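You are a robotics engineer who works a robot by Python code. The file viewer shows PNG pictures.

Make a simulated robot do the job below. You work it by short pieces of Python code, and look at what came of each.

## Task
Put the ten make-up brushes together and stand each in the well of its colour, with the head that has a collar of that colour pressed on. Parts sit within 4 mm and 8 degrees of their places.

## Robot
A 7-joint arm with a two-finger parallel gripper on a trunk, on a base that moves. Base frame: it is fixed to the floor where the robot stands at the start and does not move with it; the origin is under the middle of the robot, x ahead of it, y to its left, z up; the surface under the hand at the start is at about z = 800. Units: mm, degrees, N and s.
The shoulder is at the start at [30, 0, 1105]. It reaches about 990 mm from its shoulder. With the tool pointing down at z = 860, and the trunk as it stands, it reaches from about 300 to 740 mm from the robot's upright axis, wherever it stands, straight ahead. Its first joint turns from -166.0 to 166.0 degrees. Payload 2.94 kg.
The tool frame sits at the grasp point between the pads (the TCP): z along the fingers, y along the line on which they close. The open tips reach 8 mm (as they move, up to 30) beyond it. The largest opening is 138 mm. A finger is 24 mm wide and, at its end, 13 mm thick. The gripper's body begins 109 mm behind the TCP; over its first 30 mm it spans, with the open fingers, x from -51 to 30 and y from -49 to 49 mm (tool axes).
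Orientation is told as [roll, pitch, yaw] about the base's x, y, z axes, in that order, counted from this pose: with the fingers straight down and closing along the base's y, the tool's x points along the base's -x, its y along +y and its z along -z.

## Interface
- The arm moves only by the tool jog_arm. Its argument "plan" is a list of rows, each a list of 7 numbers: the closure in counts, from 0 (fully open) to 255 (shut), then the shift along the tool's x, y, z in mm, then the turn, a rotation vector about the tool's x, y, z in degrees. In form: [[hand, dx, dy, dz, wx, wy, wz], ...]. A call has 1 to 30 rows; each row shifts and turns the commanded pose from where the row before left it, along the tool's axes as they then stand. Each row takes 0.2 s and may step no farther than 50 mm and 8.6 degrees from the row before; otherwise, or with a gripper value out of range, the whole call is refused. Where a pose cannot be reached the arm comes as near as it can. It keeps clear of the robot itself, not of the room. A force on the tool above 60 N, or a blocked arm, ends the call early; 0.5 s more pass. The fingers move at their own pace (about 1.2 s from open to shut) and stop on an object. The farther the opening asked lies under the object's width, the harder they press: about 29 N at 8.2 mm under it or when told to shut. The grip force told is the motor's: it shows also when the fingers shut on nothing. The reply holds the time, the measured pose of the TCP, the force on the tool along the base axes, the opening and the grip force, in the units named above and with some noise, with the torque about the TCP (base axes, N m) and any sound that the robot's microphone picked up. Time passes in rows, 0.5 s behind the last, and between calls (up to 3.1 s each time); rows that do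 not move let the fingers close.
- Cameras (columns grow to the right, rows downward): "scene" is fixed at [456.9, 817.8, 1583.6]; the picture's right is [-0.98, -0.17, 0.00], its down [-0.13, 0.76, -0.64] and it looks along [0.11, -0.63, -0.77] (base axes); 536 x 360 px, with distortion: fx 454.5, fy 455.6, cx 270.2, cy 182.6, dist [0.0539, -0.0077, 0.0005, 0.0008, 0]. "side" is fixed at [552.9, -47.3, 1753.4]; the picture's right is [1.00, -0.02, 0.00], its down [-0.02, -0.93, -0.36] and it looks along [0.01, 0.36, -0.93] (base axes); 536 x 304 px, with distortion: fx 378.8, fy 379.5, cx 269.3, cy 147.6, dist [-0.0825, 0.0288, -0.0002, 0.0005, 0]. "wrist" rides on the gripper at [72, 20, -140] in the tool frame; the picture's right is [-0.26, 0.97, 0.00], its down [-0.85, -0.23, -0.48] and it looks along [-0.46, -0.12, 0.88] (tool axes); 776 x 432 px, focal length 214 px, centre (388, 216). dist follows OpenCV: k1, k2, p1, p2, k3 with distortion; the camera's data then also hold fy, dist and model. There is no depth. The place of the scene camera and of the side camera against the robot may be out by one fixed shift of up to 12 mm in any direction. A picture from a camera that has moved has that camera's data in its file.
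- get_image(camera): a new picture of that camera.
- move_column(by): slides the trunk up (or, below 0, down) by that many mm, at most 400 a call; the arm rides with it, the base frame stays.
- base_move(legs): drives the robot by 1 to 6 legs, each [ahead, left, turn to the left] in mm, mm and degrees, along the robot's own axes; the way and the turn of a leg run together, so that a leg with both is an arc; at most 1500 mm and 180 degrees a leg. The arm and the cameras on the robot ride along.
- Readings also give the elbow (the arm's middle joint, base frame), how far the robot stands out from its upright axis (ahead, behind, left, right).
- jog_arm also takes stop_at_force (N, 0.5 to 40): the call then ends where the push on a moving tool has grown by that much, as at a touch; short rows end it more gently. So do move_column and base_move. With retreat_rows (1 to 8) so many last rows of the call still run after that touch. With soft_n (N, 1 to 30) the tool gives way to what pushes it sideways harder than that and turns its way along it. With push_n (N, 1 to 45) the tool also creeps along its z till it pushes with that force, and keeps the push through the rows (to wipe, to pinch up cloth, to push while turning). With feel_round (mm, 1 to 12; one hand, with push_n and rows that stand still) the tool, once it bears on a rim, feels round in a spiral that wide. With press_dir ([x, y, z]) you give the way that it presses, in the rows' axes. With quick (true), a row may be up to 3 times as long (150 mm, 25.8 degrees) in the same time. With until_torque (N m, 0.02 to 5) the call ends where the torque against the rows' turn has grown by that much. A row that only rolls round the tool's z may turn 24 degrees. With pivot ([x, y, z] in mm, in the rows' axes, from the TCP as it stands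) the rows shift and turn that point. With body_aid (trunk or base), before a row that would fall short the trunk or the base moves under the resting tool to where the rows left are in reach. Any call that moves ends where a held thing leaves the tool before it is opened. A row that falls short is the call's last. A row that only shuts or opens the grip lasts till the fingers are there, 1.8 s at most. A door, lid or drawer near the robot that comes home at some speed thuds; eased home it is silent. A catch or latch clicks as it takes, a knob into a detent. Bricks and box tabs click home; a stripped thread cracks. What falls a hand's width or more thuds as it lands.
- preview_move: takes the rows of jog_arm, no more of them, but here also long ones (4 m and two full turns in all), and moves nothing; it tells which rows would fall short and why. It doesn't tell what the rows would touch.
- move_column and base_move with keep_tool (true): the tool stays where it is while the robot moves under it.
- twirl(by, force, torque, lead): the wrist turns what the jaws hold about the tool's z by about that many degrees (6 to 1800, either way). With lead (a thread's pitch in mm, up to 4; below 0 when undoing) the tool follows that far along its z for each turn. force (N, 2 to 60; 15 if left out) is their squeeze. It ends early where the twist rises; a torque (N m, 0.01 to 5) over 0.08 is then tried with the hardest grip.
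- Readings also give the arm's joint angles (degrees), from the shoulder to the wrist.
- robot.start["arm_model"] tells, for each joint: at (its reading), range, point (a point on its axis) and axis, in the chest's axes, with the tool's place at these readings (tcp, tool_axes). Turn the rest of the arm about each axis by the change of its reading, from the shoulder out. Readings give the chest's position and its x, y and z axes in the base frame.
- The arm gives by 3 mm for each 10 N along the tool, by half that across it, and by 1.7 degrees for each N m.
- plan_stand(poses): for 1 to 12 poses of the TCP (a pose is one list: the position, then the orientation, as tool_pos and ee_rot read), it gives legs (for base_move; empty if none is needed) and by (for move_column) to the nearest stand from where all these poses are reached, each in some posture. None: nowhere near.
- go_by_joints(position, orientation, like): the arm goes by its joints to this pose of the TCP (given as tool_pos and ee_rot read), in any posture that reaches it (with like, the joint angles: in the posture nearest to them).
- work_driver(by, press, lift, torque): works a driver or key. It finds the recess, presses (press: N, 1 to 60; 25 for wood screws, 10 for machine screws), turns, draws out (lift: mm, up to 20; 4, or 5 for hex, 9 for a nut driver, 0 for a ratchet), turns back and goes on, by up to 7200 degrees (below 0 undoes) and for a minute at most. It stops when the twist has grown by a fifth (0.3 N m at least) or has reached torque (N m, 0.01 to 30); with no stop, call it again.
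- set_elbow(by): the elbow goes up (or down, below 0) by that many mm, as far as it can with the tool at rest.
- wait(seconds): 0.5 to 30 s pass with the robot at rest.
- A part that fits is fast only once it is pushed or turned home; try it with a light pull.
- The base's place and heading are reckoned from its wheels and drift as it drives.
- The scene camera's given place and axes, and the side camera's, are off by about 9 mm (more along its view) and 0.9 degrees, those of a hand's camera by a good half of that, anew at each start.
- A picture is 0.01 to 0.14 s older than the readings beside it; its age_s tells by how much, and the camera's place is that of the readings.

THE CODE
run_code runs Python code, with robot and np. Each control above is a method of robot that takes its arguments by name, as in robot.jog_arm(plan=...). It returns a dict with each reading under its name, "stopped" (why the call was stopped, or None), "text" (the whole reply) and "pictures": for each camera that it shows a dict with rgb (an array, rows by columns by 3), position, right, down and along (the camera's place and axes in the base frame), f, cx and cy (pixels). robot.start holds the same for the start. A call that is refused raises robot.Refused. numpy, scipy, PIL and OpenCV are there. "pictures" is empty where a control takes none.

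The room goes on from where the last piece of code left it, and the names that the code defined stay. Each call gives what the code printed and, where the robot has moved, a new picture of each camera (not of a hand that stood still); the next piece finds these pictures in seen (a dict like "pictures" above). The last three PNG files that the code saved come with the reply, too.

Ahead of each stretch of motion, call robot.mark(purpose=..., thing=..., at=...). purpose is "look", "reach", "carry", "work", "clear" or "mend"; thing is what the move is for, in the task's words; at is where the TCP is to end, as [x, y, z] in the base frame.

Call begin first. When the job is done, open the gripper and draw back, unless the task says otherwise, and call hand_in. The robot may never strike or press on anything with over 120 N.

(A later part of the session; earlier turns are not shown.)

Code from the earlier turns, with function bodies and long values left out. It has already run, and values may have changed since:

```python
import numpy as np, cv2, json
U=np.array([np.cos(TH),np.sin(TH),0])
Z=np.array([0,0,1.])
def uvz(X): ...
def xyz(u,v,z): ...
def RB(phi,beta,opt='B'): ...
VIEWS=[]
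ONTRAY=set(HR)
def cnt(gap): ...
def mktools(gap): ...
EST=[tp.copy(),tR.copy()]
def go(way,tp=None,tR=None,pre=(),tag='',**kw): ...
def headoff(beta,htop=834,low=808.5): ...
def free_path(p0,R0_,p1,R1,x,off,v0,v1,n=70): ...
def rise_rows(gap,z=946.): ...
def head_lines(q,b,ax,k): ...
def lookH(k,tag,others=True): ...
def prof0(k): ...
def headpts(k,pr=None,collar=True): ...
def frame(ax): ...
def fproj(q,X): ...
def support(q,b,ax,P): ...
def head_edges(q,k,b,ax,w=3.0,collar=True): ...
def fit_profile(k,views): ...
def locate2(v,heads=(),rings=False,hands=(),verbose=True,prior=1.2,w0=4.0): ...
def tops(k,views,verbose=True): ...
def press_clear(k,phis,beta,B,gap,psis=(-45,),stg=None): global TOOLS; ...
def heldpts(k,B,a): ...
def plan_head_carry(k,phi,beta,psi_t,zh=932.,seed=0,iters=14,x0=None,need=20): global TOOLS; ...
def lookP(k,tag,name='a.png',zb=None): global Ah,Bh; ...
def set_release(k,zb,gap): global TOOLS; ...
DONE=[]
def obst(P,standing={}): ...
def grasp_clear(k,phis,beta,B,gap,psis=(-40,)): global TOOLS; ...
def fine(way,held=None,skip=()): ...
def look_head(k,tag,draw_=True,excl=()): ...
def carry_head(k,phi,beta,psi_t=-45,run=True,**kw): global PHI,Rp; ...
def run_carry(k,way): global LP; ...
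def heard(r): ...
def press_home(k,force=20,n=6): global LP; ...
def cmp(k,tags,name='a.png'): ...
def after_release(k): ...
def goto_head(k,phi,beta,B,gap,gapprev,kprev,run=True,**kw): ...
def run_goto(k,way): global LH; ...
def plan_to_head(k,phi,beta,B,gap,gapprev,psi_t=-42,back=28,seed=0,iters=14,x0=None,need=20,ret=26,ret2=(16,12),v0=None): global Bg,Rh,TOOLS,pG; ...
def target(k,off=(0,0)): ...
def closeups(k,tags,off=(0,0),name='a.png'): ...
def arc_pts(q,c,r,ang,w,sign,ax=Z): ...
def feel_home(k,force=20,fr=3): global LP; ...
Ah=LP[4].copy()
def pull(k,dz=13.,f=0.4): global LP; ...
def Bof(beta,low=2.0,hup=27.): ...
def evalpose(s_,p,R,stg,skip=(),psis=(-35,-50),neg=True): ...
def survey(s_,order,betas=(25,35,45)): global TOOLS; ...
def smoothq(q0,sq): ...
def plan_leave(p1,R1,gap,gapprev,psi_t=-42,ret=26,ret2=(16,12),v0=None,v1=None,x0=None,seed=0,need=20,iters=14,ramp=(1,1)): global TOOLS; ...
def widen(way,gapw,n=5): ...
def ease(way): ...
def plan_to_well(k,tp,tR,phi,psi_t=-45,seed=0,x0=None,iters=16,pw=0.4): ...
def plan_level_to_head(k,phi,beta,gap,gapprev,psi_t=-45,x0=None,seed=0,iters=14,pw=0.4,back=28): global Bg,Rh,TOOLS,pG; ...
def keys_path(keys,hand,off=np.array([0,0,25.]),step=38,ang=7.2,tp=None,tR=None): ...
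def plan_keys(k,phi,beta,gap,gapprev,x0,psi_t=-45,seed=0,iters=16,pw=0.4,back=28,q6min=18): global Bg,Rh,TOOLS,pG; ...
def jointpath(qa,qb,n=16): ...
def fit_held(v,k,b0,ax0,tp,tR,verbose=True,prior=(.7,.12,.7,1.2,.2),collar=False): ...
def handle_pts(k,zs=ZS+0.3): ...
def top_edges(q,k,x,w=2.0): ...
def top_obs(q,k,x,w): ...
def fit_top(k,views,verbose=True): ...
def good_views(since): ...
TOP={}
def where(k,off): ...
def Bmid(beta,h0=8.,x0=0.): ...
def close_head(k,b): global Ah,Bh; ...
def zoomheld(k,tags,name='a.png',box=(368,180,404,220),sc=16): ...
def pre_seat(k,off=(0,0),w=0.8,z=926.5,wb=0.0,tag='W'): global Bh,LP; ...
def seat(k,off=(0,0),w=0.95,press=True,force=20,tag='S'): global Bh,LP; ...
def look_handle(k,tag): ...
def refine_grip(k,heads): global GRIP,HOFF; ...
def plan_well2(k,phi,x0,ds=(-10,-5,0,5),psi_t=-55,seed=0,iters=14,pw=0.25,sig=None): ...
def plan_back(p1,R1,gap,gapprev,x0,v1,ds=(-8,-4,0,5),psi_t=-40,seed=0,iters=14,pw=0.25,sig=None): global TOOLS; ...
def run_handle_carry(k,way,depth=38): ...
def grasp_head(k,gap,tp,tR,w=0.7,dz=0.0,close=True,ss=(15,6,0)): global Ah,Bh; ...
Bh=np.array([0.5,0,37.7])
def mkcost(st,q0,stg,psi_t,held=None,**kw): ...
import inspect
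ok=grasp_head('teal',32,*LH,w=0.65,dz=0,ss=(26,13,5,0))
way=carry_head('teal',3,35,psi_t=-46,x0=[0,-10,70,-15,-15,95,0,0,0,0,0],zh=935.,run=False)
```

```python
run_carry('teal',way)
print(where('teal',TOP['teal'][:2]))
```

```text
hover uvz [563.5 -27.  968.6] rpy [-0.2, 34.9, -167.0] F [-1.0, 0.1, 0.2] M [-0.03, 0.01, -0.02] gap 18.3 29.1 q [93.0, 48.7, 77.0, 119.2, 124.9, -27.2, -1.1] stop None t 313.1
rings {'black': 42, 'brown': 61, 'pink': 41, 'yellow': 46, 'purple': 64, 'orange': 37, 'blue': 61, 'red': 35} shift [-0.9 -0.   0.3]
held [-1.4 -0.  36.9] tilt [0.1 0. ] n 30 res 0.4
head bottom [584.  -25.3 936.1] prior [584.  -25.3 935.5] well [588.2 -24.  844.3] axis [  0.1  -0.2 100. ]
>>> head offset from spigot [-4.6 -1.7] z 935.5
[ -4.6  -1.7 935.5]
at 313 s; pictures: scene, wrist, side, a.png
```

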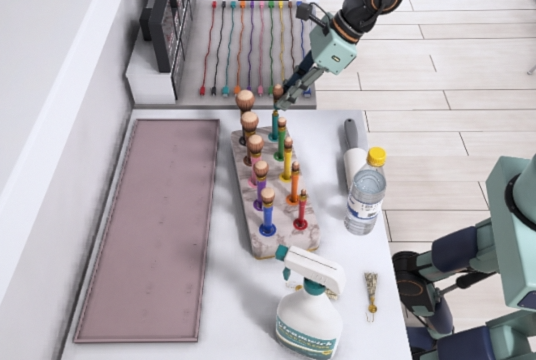

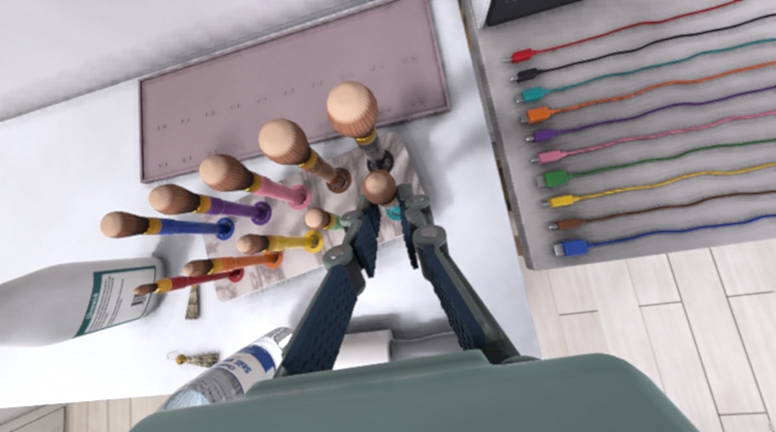

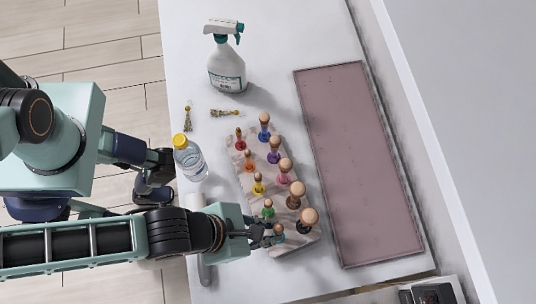

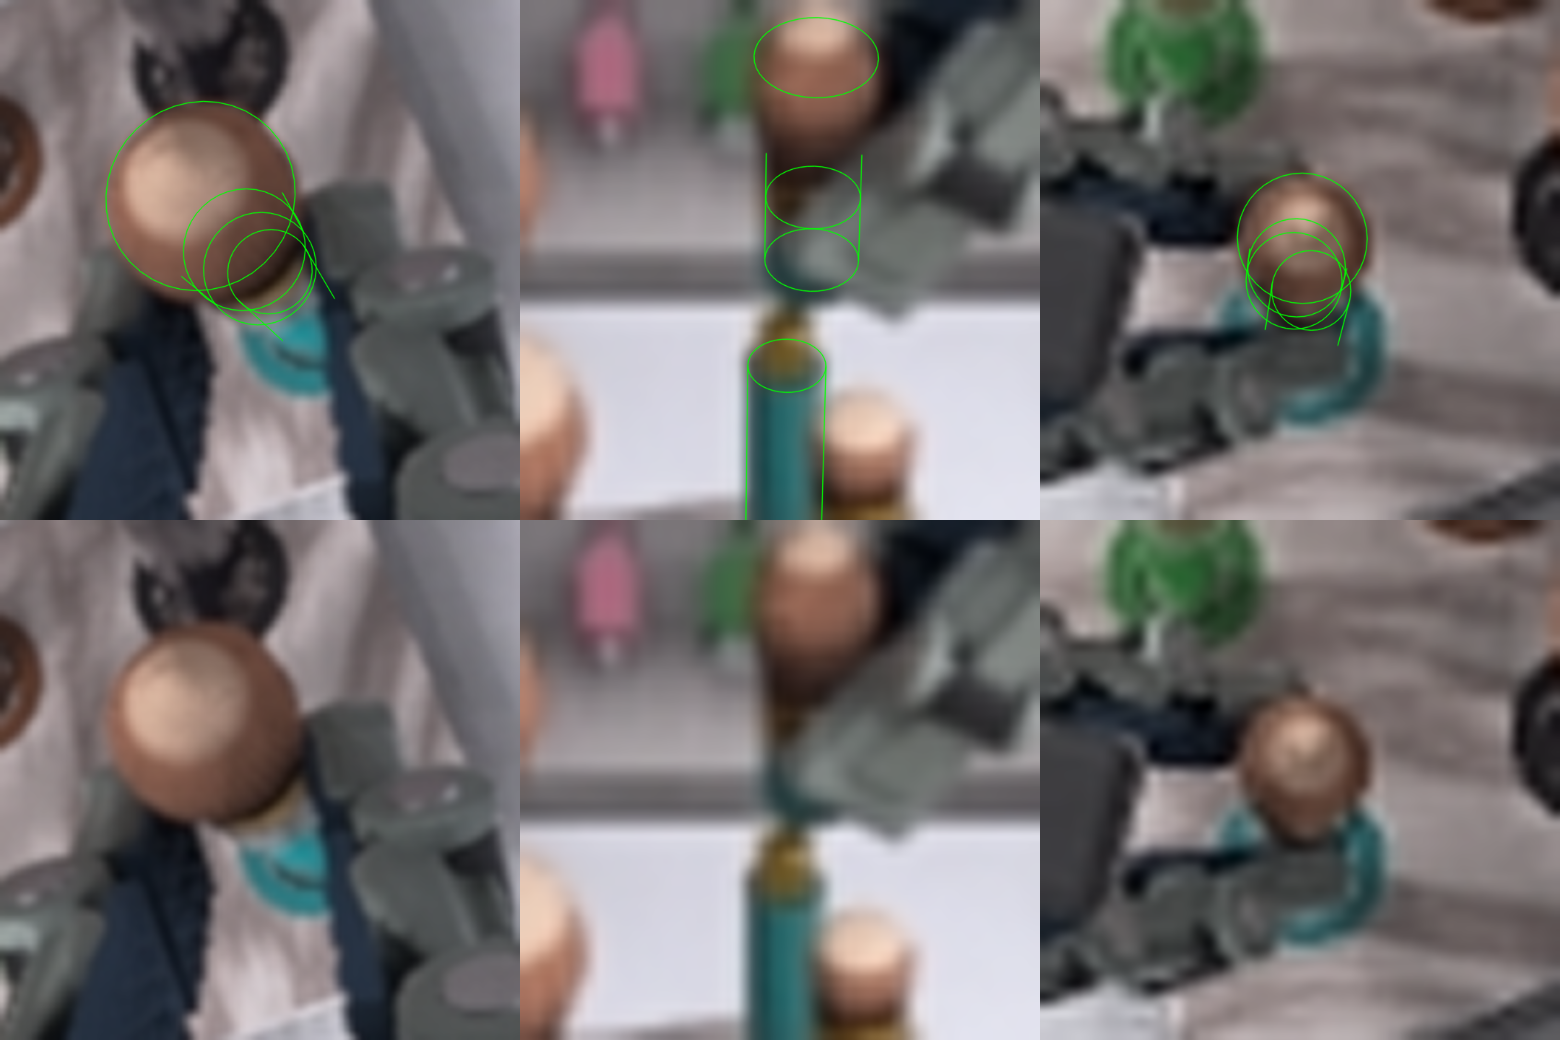

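```python
pre_seat('teal',TOP['teal'][:2],w=0.6,z=929.5)
d=where('teal',TOP['teal'][:2])
```

```text
meas-est [-4.1 -1.4  0.5] [0.1 0.1 0.1]
near uvz [569.2 -25.1 961.7] rpy [-0.2, 34.9, -167.0] F [0.2, 0.4, -0.4] M [-0.01, -0.01, 0.01] gap 18.3 28.8 q [91.2, 48.7, 75.3, 118.9, 123.9, -26.2, 0.0] stop None t 313.8
rings {'black': 34, 'brown': 62, 'pink': 45, 'yellow': 47, 'purple': 64, 'orange': 35, 'blue': 55, 'red': 35} shift [-0.3  0.   0. ]
held [-1.5 -0.  36.9] tilt [0.1 0. ] n 32 res 0.3
head bottom [589.2 -24.4 929.1] prior [589.2 -24.4 928.6] well [588.2 -24.  844.3] axis [  0.2  -0.2 100. ]
>>> head offset from spigot [ 0.6 -0.8] z 928.6
at 314 s; pictures: scene, wrist, side, a.png
```

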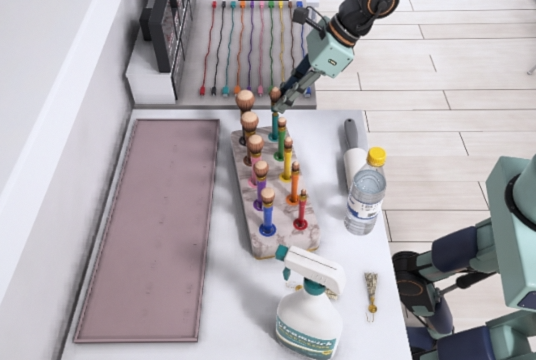

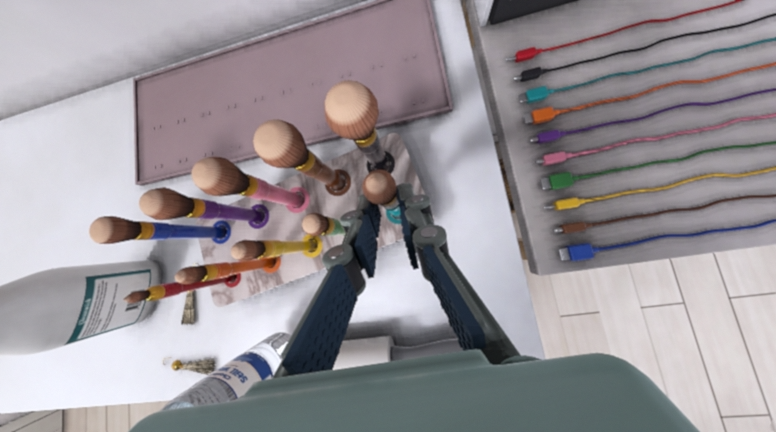

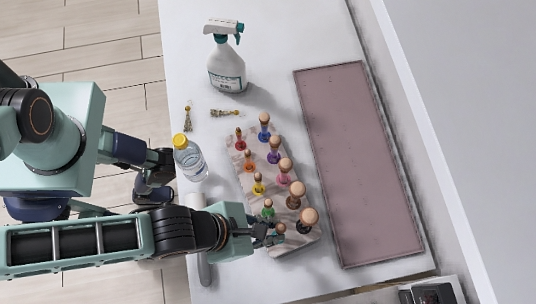

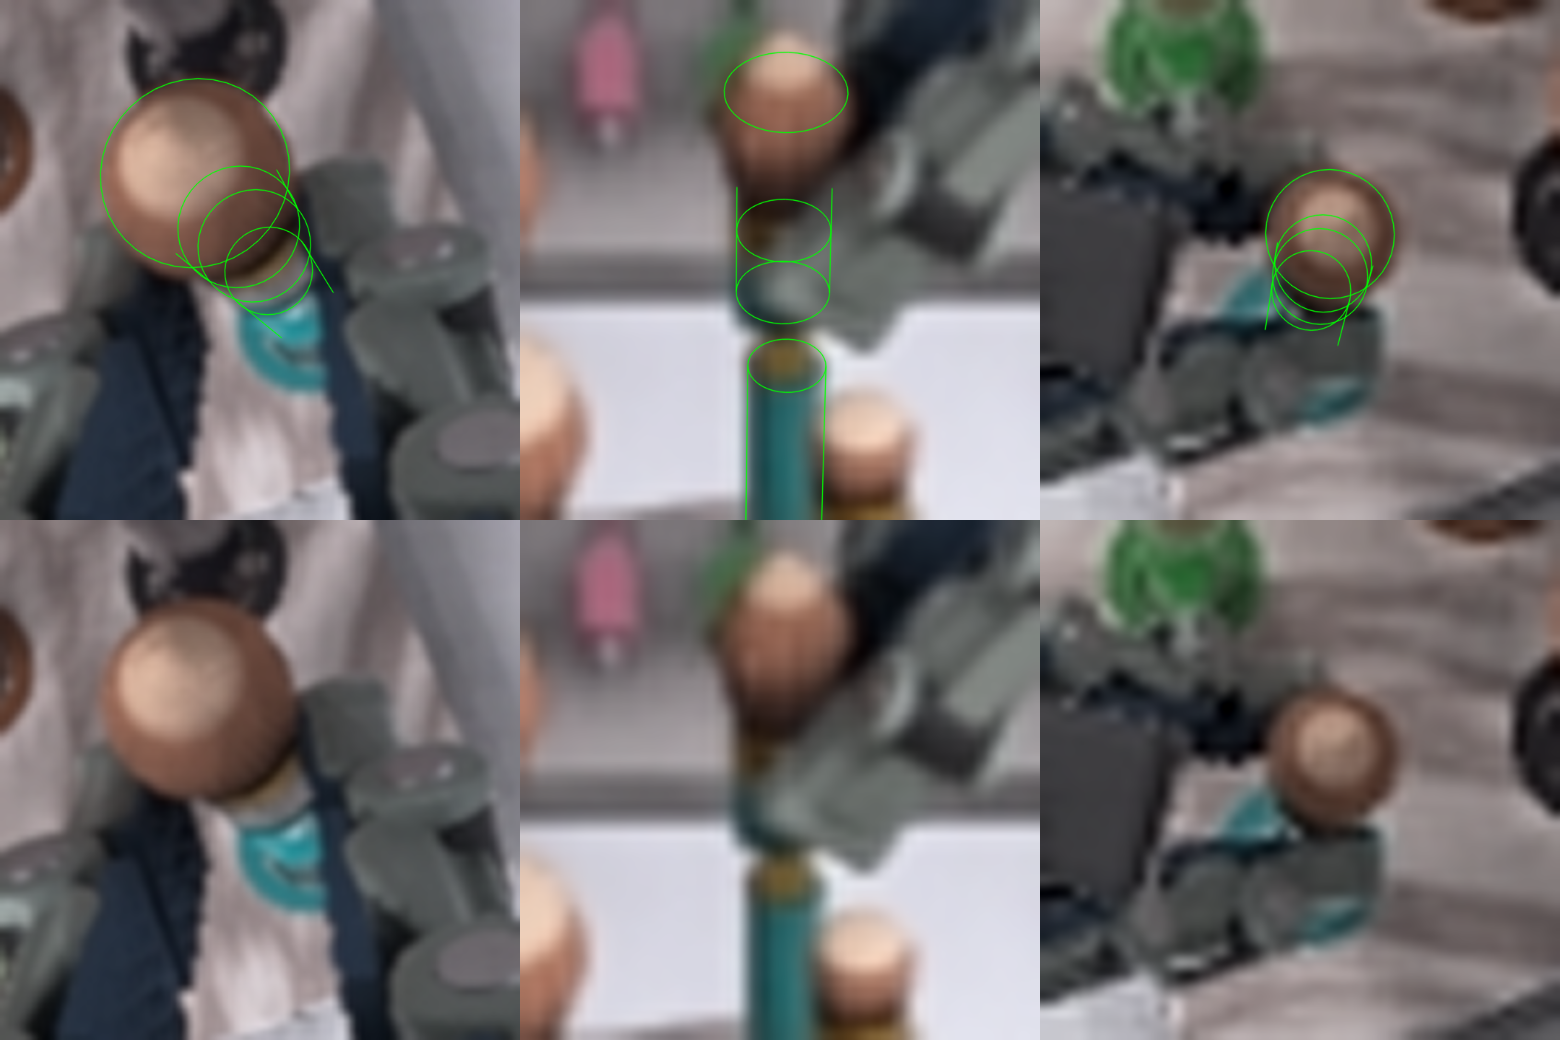

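```python
Bh=np.array([-2.4,0.,39.1])
d=where('teal',TOP['teal'][:2])
assert abs(d[2]-926.9)<0.8
ok=seat('teal',TOP['teal'][:2],w=0.9); print(ok)
```

```text
>>> head offset from spigot [ 1.1 -0.8] z 926.8
   meas-est [ 0.7 -0.9 -0.9] [0.1 0.1 0.1]
seat uvz [571.1 -23.2 952.3] rpy [0.0, 34.9, -166.9] F [0.9, -0.3, -0.8] M [-0.02, 0.05, -0.02] gap 18.3 29.5 q [90.4, 48.5, 73.8, 119.5, 122.7, -24.6, 1.0] stop stopped in row 6: the force on the tool changed by as much as was asked; the commanded pose now lies on the row's line, as far along as the tool got t 315.6
   (stopped; estimate reset to reading)
[]
rings {'black': 42, 'brown': 62, 'pink': 45, 'yellow': 46, 'purple': 64, 'orange': 36, 'blue': 57, 'red': 35} shift [-0.2  0.3  0.3]
held [-1.9 -0.  38.1] tilt [ 0.  -0.1] n 30 res 0.31
head bottom [589.3 -22.7 920.2] prior [589.5 -22.8 919. ] well [588.2 -24.  844.3] axis [  0.3   0.2 100. ]
   meas-est [-2.  -0.6  0.1] [-0.  0. -0.]
press uvz [570.1 -23.8 947.1] rpy [-0.1, 36.1, -167.0] F [-2.0, -1.2, 20.5] M [0.08, -0.32, -0.04] gap 18.3 28.9 q [89.9, 48.9, 72.2, 120.0, 121.3, -22.1, 1.7] stop None t 317.2
['mean force: [-0.79, -0.84, 13.36]', 'heard: snap']
rings {'black': 40, 'brown': 60, 'yellow': 45, 'purple': 63, 'orange': 36, 'blue': 58, 'red': 35} shift [-0.1 -0.1 -0.2]
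held [-1.5 -0.  38.1] tilt [-0.2 -0.1] n 27 res 0.42
head bottom [591.1 -22.4 914.9] prior [590.9 -22.5 913.6] well [588.2 -24.  844.3] axis [ -1.5   0.1 100. ]
   meas-est [ 0.7  0.2 -5.9] [ 0.1 -1.3  0. ]
pull uvz [567.4 -23.9 952. ] rpy [-0.2, 34.9, -167.0] F [0.5, 0.1, 0.4] M [-0.01, 0.01, -0.03] gap 18.3 29.3 q [90.7, 48.7, 73.8, 119.7, 122.6, -24.5, 1.1] stop None t 318.1
[]
rings {'black': 45, 'brown': 61, 'yellow': 45, 'purple': 62, 'orange': 36, 'blue': 57, 'red': 35} shift [-0.1 -0.1 -0.4]
held [-1.4 -0.  38. ] tilt [-0.2 -0.1] n 28 res 0.4
head bottom [588.6 -22.4 919.8] prior [588.4 -22.5 918.4] well [588.2 -24.  844.3] axis [  0.6  -0.1 100. ]
   meas-est [-1.8 -0.   5.3] [ 0.   1.3 -0.1]
True
at 318 s; pictures: scene, wrist, side, a.png, b.png
```

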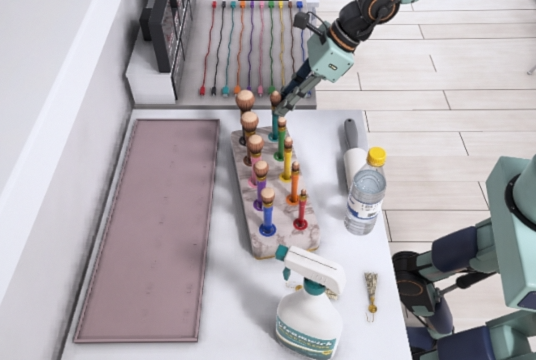

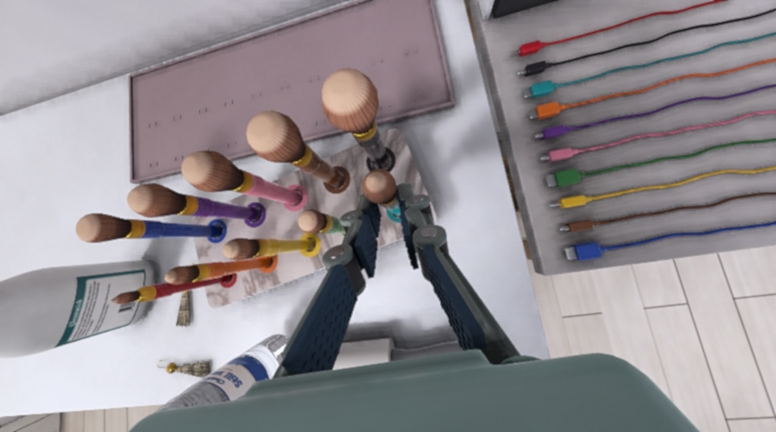

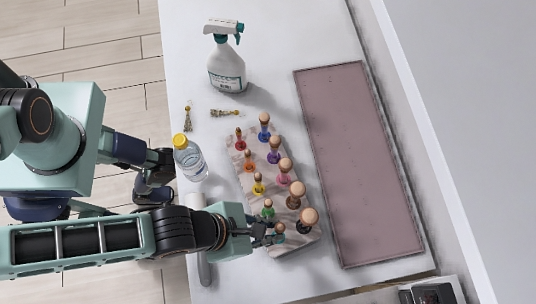

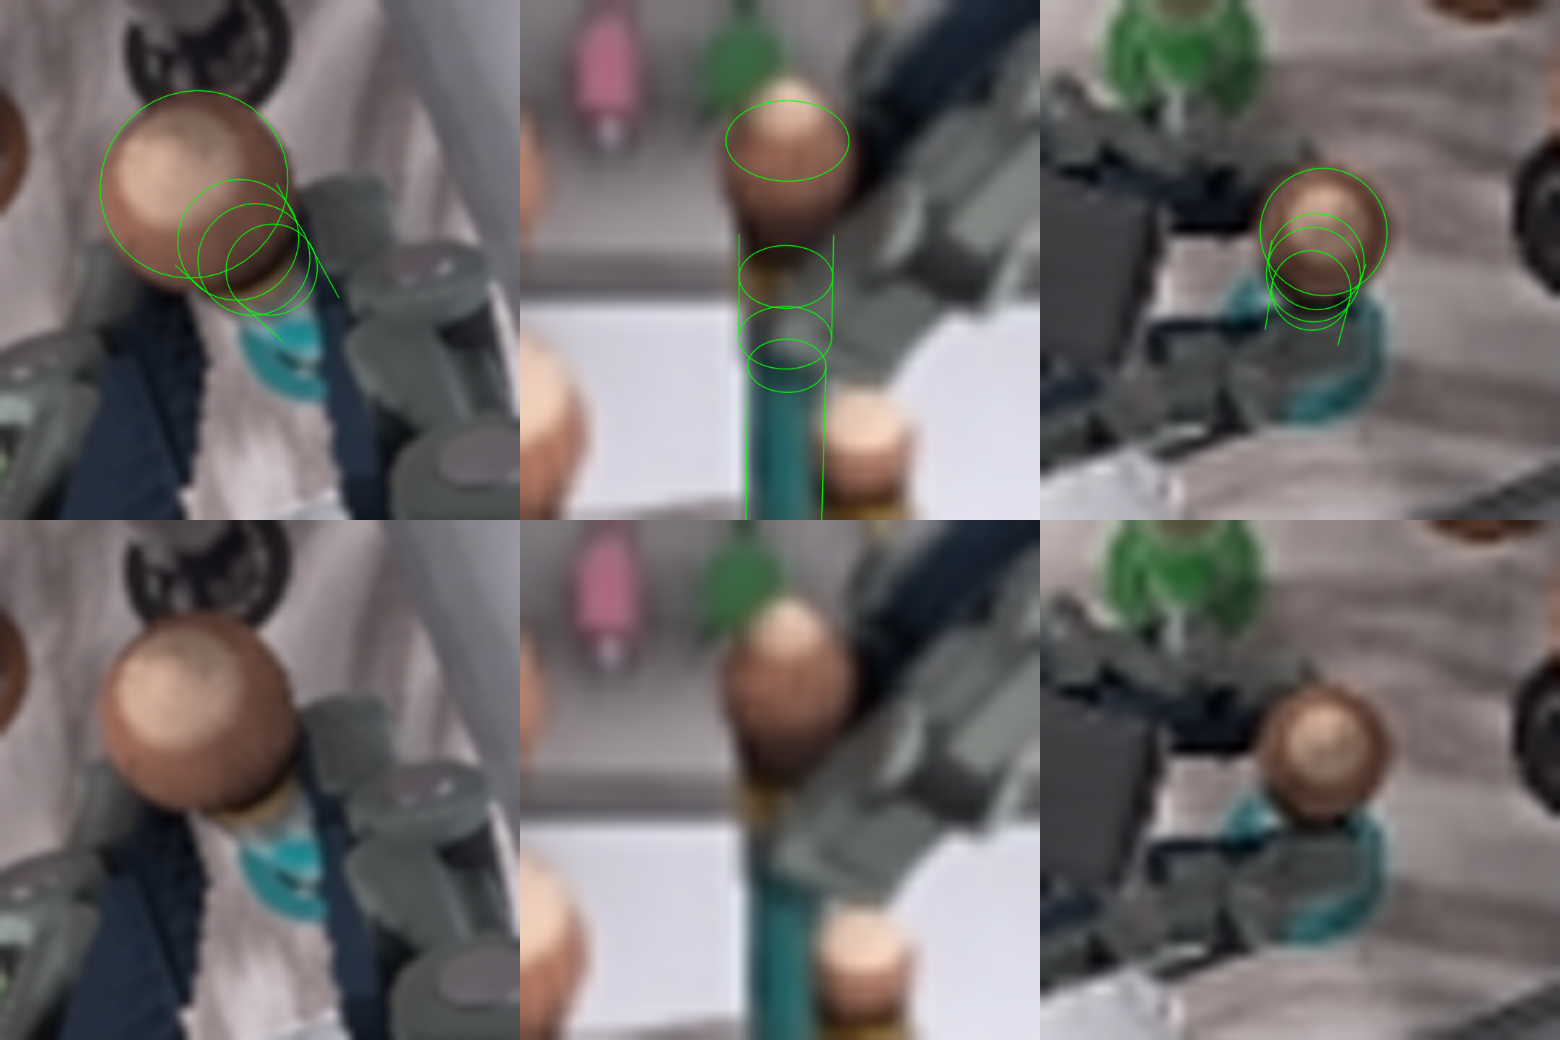

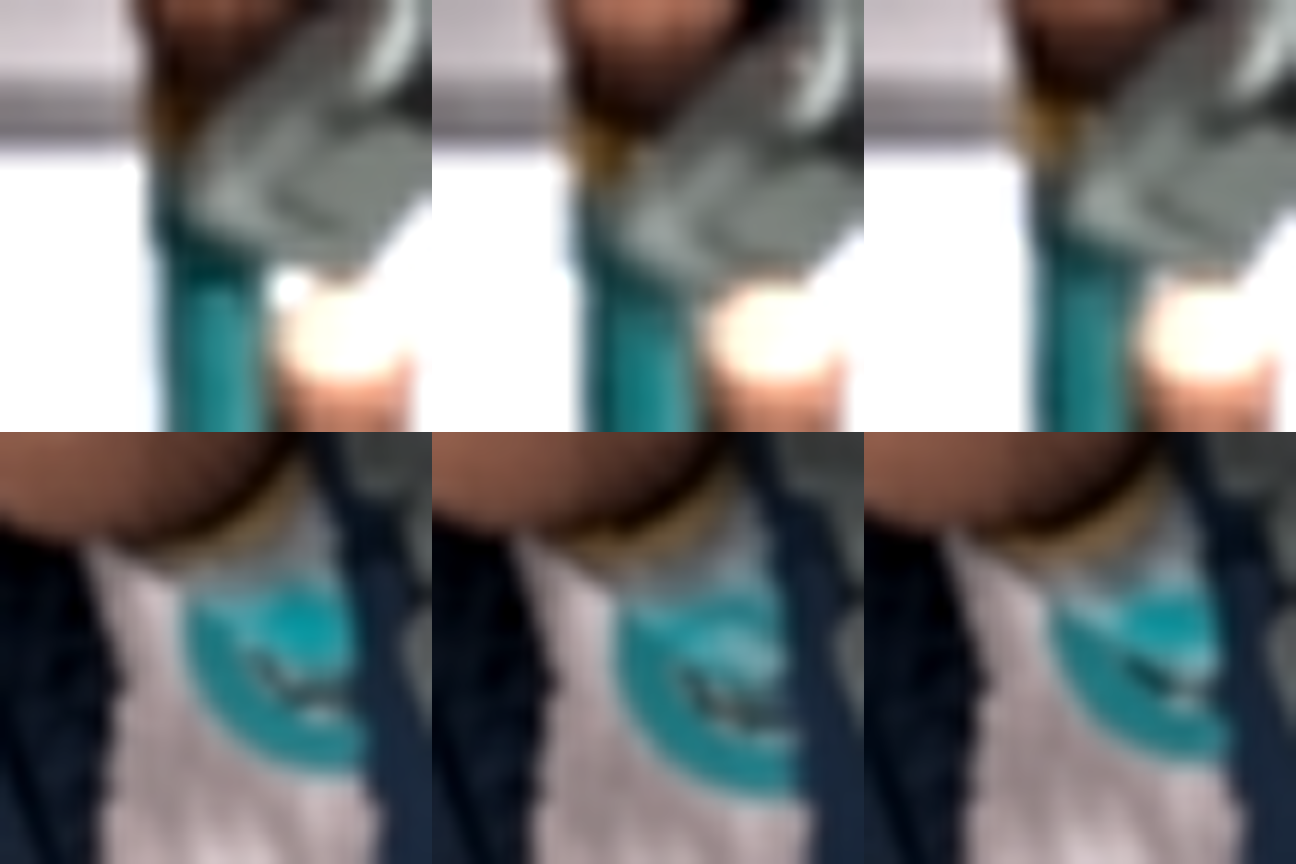

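```python
set_release('teal',912.5,36)
after_release('teal')
print(DONE,ONTRAY)
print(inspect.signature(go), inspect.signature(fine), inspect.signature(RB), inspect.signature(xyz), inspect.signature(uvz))
import dis
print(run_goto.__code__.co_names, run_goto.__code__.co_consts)
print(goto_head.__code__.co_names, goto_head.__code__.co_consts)
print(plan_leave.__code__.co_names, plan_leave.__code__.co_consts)
print(way[0], way[-1])
```

```text
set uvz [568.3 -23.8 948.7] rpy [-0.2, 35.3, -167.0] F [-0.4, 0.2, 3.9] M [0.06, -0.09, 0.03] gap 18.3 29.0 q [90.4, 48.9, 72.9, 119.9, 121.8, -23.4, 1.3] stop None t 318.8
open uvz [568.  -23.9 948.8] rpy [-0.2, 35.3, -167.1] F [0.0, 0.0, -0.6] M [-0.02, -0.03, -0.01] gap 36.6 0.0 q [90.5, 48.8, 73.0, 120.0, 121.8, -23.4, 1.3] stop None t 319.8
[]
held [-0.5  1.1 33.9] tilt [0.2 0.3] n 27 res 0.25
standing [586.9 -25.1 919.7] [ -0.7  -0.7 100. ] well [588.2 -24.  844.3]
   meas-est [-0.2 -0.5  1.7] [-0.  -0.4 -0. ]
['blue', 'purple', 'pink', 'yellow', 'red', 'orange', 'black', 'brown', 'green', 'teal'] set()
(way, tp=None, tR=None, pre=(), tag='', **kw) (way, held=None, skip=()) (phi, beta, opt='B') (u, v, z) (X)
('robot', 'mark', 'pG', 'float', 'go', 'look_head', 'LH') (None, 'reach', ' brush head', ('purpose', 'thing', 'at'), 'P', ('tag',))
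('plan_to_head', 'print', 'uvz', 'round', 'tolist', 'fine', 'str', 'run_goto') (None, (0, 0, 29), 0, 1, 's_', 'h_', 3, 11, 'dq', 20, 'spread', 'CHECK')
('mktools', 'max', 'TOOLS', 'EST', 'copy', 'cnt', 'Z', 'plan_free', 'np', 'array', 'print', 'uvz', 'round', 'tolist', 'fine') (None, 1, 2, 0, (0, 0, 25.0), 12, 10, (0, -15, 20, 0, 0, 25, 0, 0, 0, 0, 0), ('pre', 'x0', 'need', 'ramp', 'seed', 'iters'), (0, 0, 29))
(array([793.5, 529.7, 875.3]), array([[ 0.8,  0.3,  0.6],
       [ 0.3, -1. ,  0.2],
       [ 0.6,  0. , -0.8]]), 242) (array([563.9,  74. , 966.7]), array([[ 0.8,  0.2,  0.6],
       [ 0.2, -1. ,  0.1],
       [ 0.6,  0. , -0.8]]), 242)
at 320 s; pictures: scene, wrist, side
```

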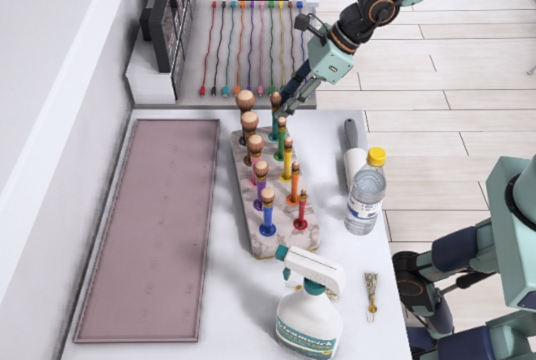

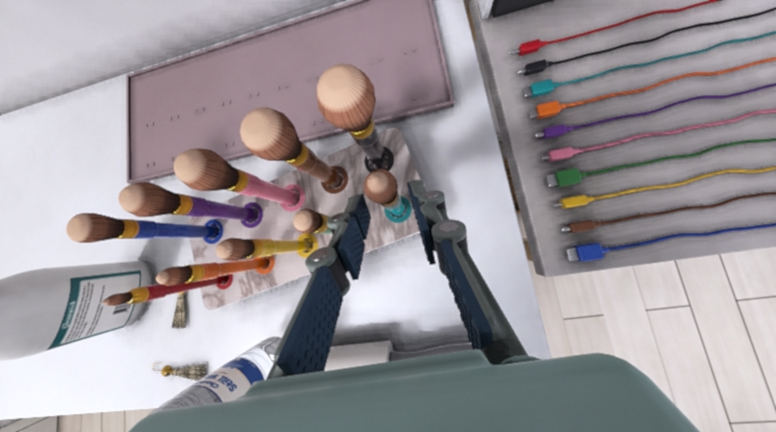

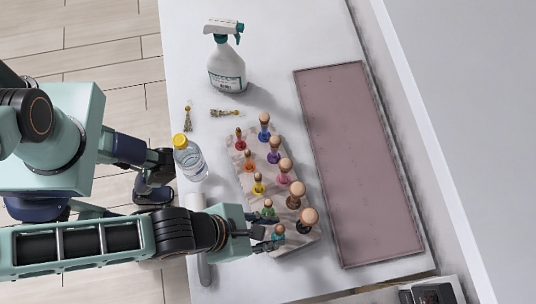

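```python
p1=xyz(505,-35,1075)
way=plan_leave(p1,RB(3,33),100,36,psi_t=-42,ret=26,ret2=(20,10),v0=Z*14-U*6,v1=Z*15-U*8,x0=[0,0,0,0,0,0,0,0,0,0,0])
print(type(way), len(way))
for w_ in way: print(np.round(uvz(w_[0]),0), w_[2])
```

```text
cost 26.5 [ -4.    6.6  17.1   0.5  -4.9 -14.2   3.    0.5   7.2  -0.    0.1]
0 [552.9 -25.6 968.3] w [ 397.  -34. 1191.] [ 96.  48.  78. 121. 125. -27.  -1.] psi -49 dq 5.0 -4 s_green/tool  err 0.0
3 [ 515.   -31.9 1050.6] w [ 366.  -71. 1275.] [106.  56.  96. 114. 137. -48. -18.] psi -63 dq 10.0 78 s_teal/tool  err 0.0
5 [ 505.  -35. 1075.] w [ 357.  -43. 1303.] [111.  48.  99. 117. 137. -46. -10.] psi -56 dq 3.0 103 s_teal/tool  err 0.0
6 [(9, -58, -47, 135, 122), (9, -56, -46, 137, 125), (9, -54, -45, 139, 128)] [ -3.  19.  57.  78. 103. 103.] 
[[570.0, -25.0, 945.0], [558.0, -25.0, 971.0], [546.0, -24.0, 1006.0], [531.0, -28.0, 1027.0], [517.0, -35.0, 1046.0], [521.0, -34.0, 1051.0]]
[(-6.9, 's_green', 0.4, 'tool', 'raw')]
<class 'tuple'> 2
Traceback (most recent call last):
  File "code218", line 4, in <module>
    for w_ in way: print(np.round(uvz(w_[0]),0), w_[2])
                                  ~~~^^^^^^^
  File "code4", line 5, in uvz
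    def uvz(X): return np.array([X@U,X@V,X[2]])
                                 ~^~
ValueError: setting an array element with a sequence. The requested array has an inhomogeneous shape after 1 dimensions. The detected shape was (3,) + inhomogeneous part.
at 320 s; pictures: none, as the robot has not moved
```

```python
p0,R0=EST['p'].copy() if isinstance(EST,dict) else EST[0].copy(), EST['R'].copy() if isinstance(EST,dict) else EST[1].copy()
print(uvz(p0))
zt=R0[:,2]
pts=[p0-zt*26]
pts.append(pts[-1]-zt*24+Z*12)
pts.append(pts[-1]-zt*20+Z*20)
pts.append(pts[-1]-zt*14+Z*16)
pts.append(pts[-1]-zt*8+Z*9)
pts.append(pts[-1]-zt*3+Z*3)
cs=[cnt(36),cnt(36),cnt(70),cnt(100),cnt(130),0]
way=[(p,R0,int(c)) for p,c in zip(pts,cs)]
for w_ in way: print(np.round(uvz(w_[0]),0), w_[2])
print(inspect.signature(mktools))
for g,sub in [(36,way[:3]),(138,way)]:
    mktools(g) if len(inspect.signature(mktools).parameters)==1 else None
    print(g,fine(sub))
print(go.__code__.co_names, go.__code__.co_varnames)
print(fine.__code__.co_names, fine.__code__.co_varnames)
```

```text
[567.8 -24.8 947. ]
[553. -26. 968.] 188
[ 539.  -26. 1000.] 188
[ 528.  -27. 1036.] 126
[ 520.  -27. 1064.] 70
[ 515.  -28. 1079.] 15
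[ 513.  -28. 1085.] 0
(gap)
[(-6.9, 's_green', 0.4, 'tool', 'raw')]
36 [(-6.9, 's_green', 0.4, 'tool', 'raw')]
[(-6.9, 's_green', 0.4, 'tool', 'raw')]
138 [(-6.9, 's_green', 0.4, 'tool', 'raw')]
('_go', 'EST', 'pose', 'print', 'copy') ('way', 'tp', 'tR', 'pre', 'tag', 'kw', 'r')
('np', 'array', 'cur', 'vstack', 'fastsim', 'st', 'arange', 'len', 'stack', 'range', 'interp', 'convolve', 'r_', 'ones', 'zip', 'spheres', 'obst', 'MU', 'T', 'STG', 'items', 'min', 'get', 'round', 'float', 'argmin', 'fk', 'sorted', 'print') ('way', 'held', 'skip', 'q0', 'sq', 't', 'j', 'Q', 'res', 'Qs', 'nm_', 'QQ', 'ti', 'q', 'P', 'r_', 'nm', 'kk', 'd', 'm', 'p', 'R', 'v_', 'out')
at 320 s; pictures: none, as the robot has not moved
```

```python
cs=[cnt(36),cnt(36),cnt(36),cnt(80),cnt(120),0]
way=[(p,R0,int(c)) for p,c in zip(pts,cs)]
TOOLS=mktools(36)
print(fine(way))
rows=[];pp=p0
for p,R,c in way:
    rows.append([int(c)]+list(map(float,R0.T@(p-pp)))+[0,0,0]); pp=p
print(np.round(rows,1))
r=robot.preview_move(plan=rows); print(r['text'])
print(robot.start['arm_model'] if False else [j['range'] for j in robot.start['arm_model']['joints']] if 'joints' in robot.start['arm_model'] else list(robot.start['arm_model']))
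```

```text
[(7.6, 's_teal', 0.0, 'tool', 'smooth'), (15.0, 's_green', 0.0, 'tool', 'smooth')]
[(7.6, 's_teal', 0.0, 'tool', 'smooth'), (15.0, 's_green', 0.0, 'tool', 'smooth')]
[[188.   -0.   -0.  -26.    0.    0.    0. ]
 [188.    6.9  -0.  -33.8   0.    0.    0. ]
 [188.   11.5  -0.  -36.4   0.    0.    0. ]
 [107.    9.2  -0.  -27.1   0.    0.    0. ]
 [ 33.    5.2  -0.  -15.4   0.    0.    0. ]
 [  0.    1.7  -0.   -5.5   0.    0.    0. ]]
every row is in reach
['at', 'range', 'point', 'axis', 'slides', 'tcp', 'tool_axes']
at 320 s; pictures: scene, wrist, side
```

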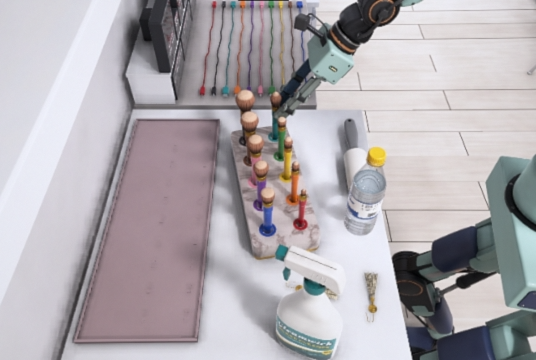

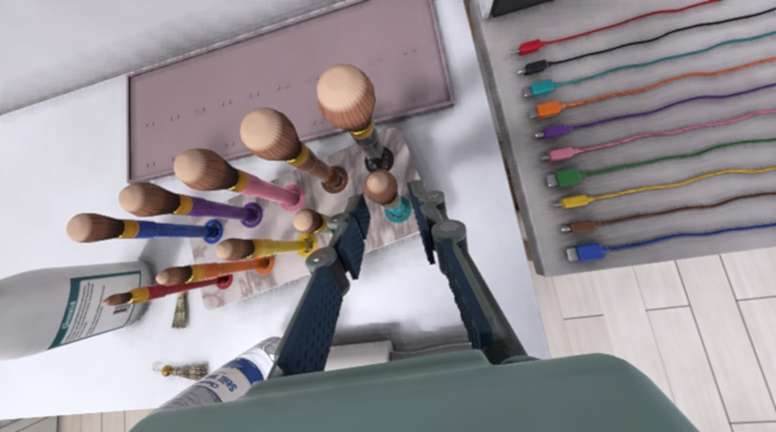

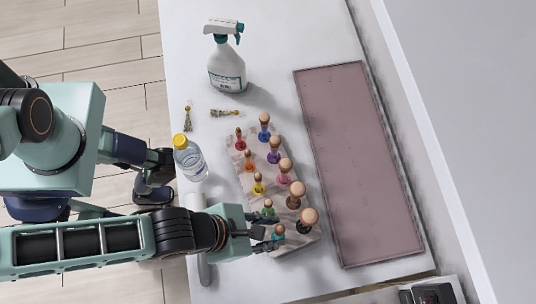

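```python
robot.mark(purpose='clear',thing='teal brush',at=[float(x) for x in pts[-1]])
r=robot.jog_arm(plan=rows)
print(r['text'])
```

```text
time_s: 321.6
tool_pos: [510.8, 60.8, 1083.5]
ee_rot: [-0.5, 34.8, -167.3]
wrist_force: [0.6, -0.1, 0.8]
moment: [0.04, -0.03, -0.02]
finger_gap: 137.4
grip_force: 0.1
joint angles: [110.6, 48.9, 100.4, 117.2, 136.6, -45.1, -8.8]
elbow: [9.6, 9.4, 1349.2]
joints allow a turn about the tool's z of: [200.0, -180.0]
trunk travel left (down, up): [-327.0, 127.0]
robot x, y, heading: [41.5, 270.8, 0.4]
stands out: [500.0, 283.0, 283.0, 332.0]
chest position: [42.7, 272.2, 1106.7]
chest axes: [[1.0, 0.0011, 0.0], [-0.0011, 1.0, 0.0], [0.0, 0.0, 1.0]]
at 322 s; pictures: scene, wrist, side
```

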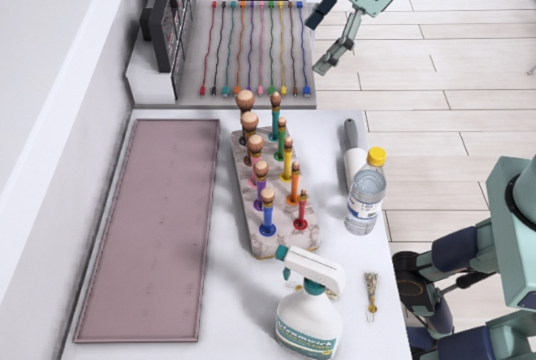

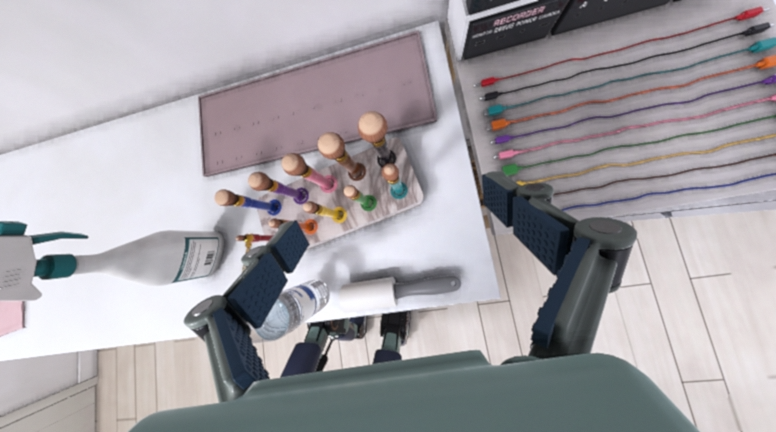

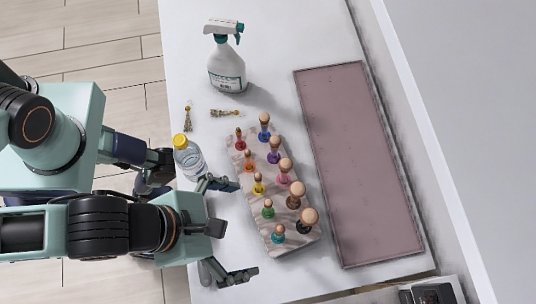

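```python
from PIL import Image
import cv2
def avg(cam,n=6):
    ims=[]
    for i in range(n):
        g=robot.get_image(camera=cam)
        ims.append(g['pictures'][cam]['rgb'].astype(np.float32))
    return np.mean(ims,0)
sc=avg('scene'); sd=avg('side'); wr=avg('wrist')
def up(im,box,s,gam=1.0):
    x0,y0,x1,y1=box
    a=np.clip(im[y0:y1,x0:x1],0,255)
    a=255*(a/255)**gam
    return cv2.resize(a,None,fx=s,fy=s,interpolation=cv2.INTER_CUBIC).clip(0,255).astype(np.uint8)
Image.fromarray(up(sc,(220,80,335,265),7,0.8)).save('a.png')
wr2=[v for v in VIEWS if v['cam']=='wrist'][-1]['rgb'].astype(np.float32)
Image.fromarray(up(wr2,(55,55,435,320),4,0.8)).save('b.png')
s0=robot.start['pictures']
A=np.hstack([s0['scene']['rgb'],sc.astype(np.uint8)]);B_=np.hstack([s0['side']['rgb'],sd.astype(np.uint8)])
Image.fromarray(cv2.resize(np.vstack([A,B_]),None,fx=1.5,fy=1.5,interpolation=cv2.INTER_CUBIC)).save('c.png')
```

```text
at 322 s; pictures: a.png, b.png, c.png
```

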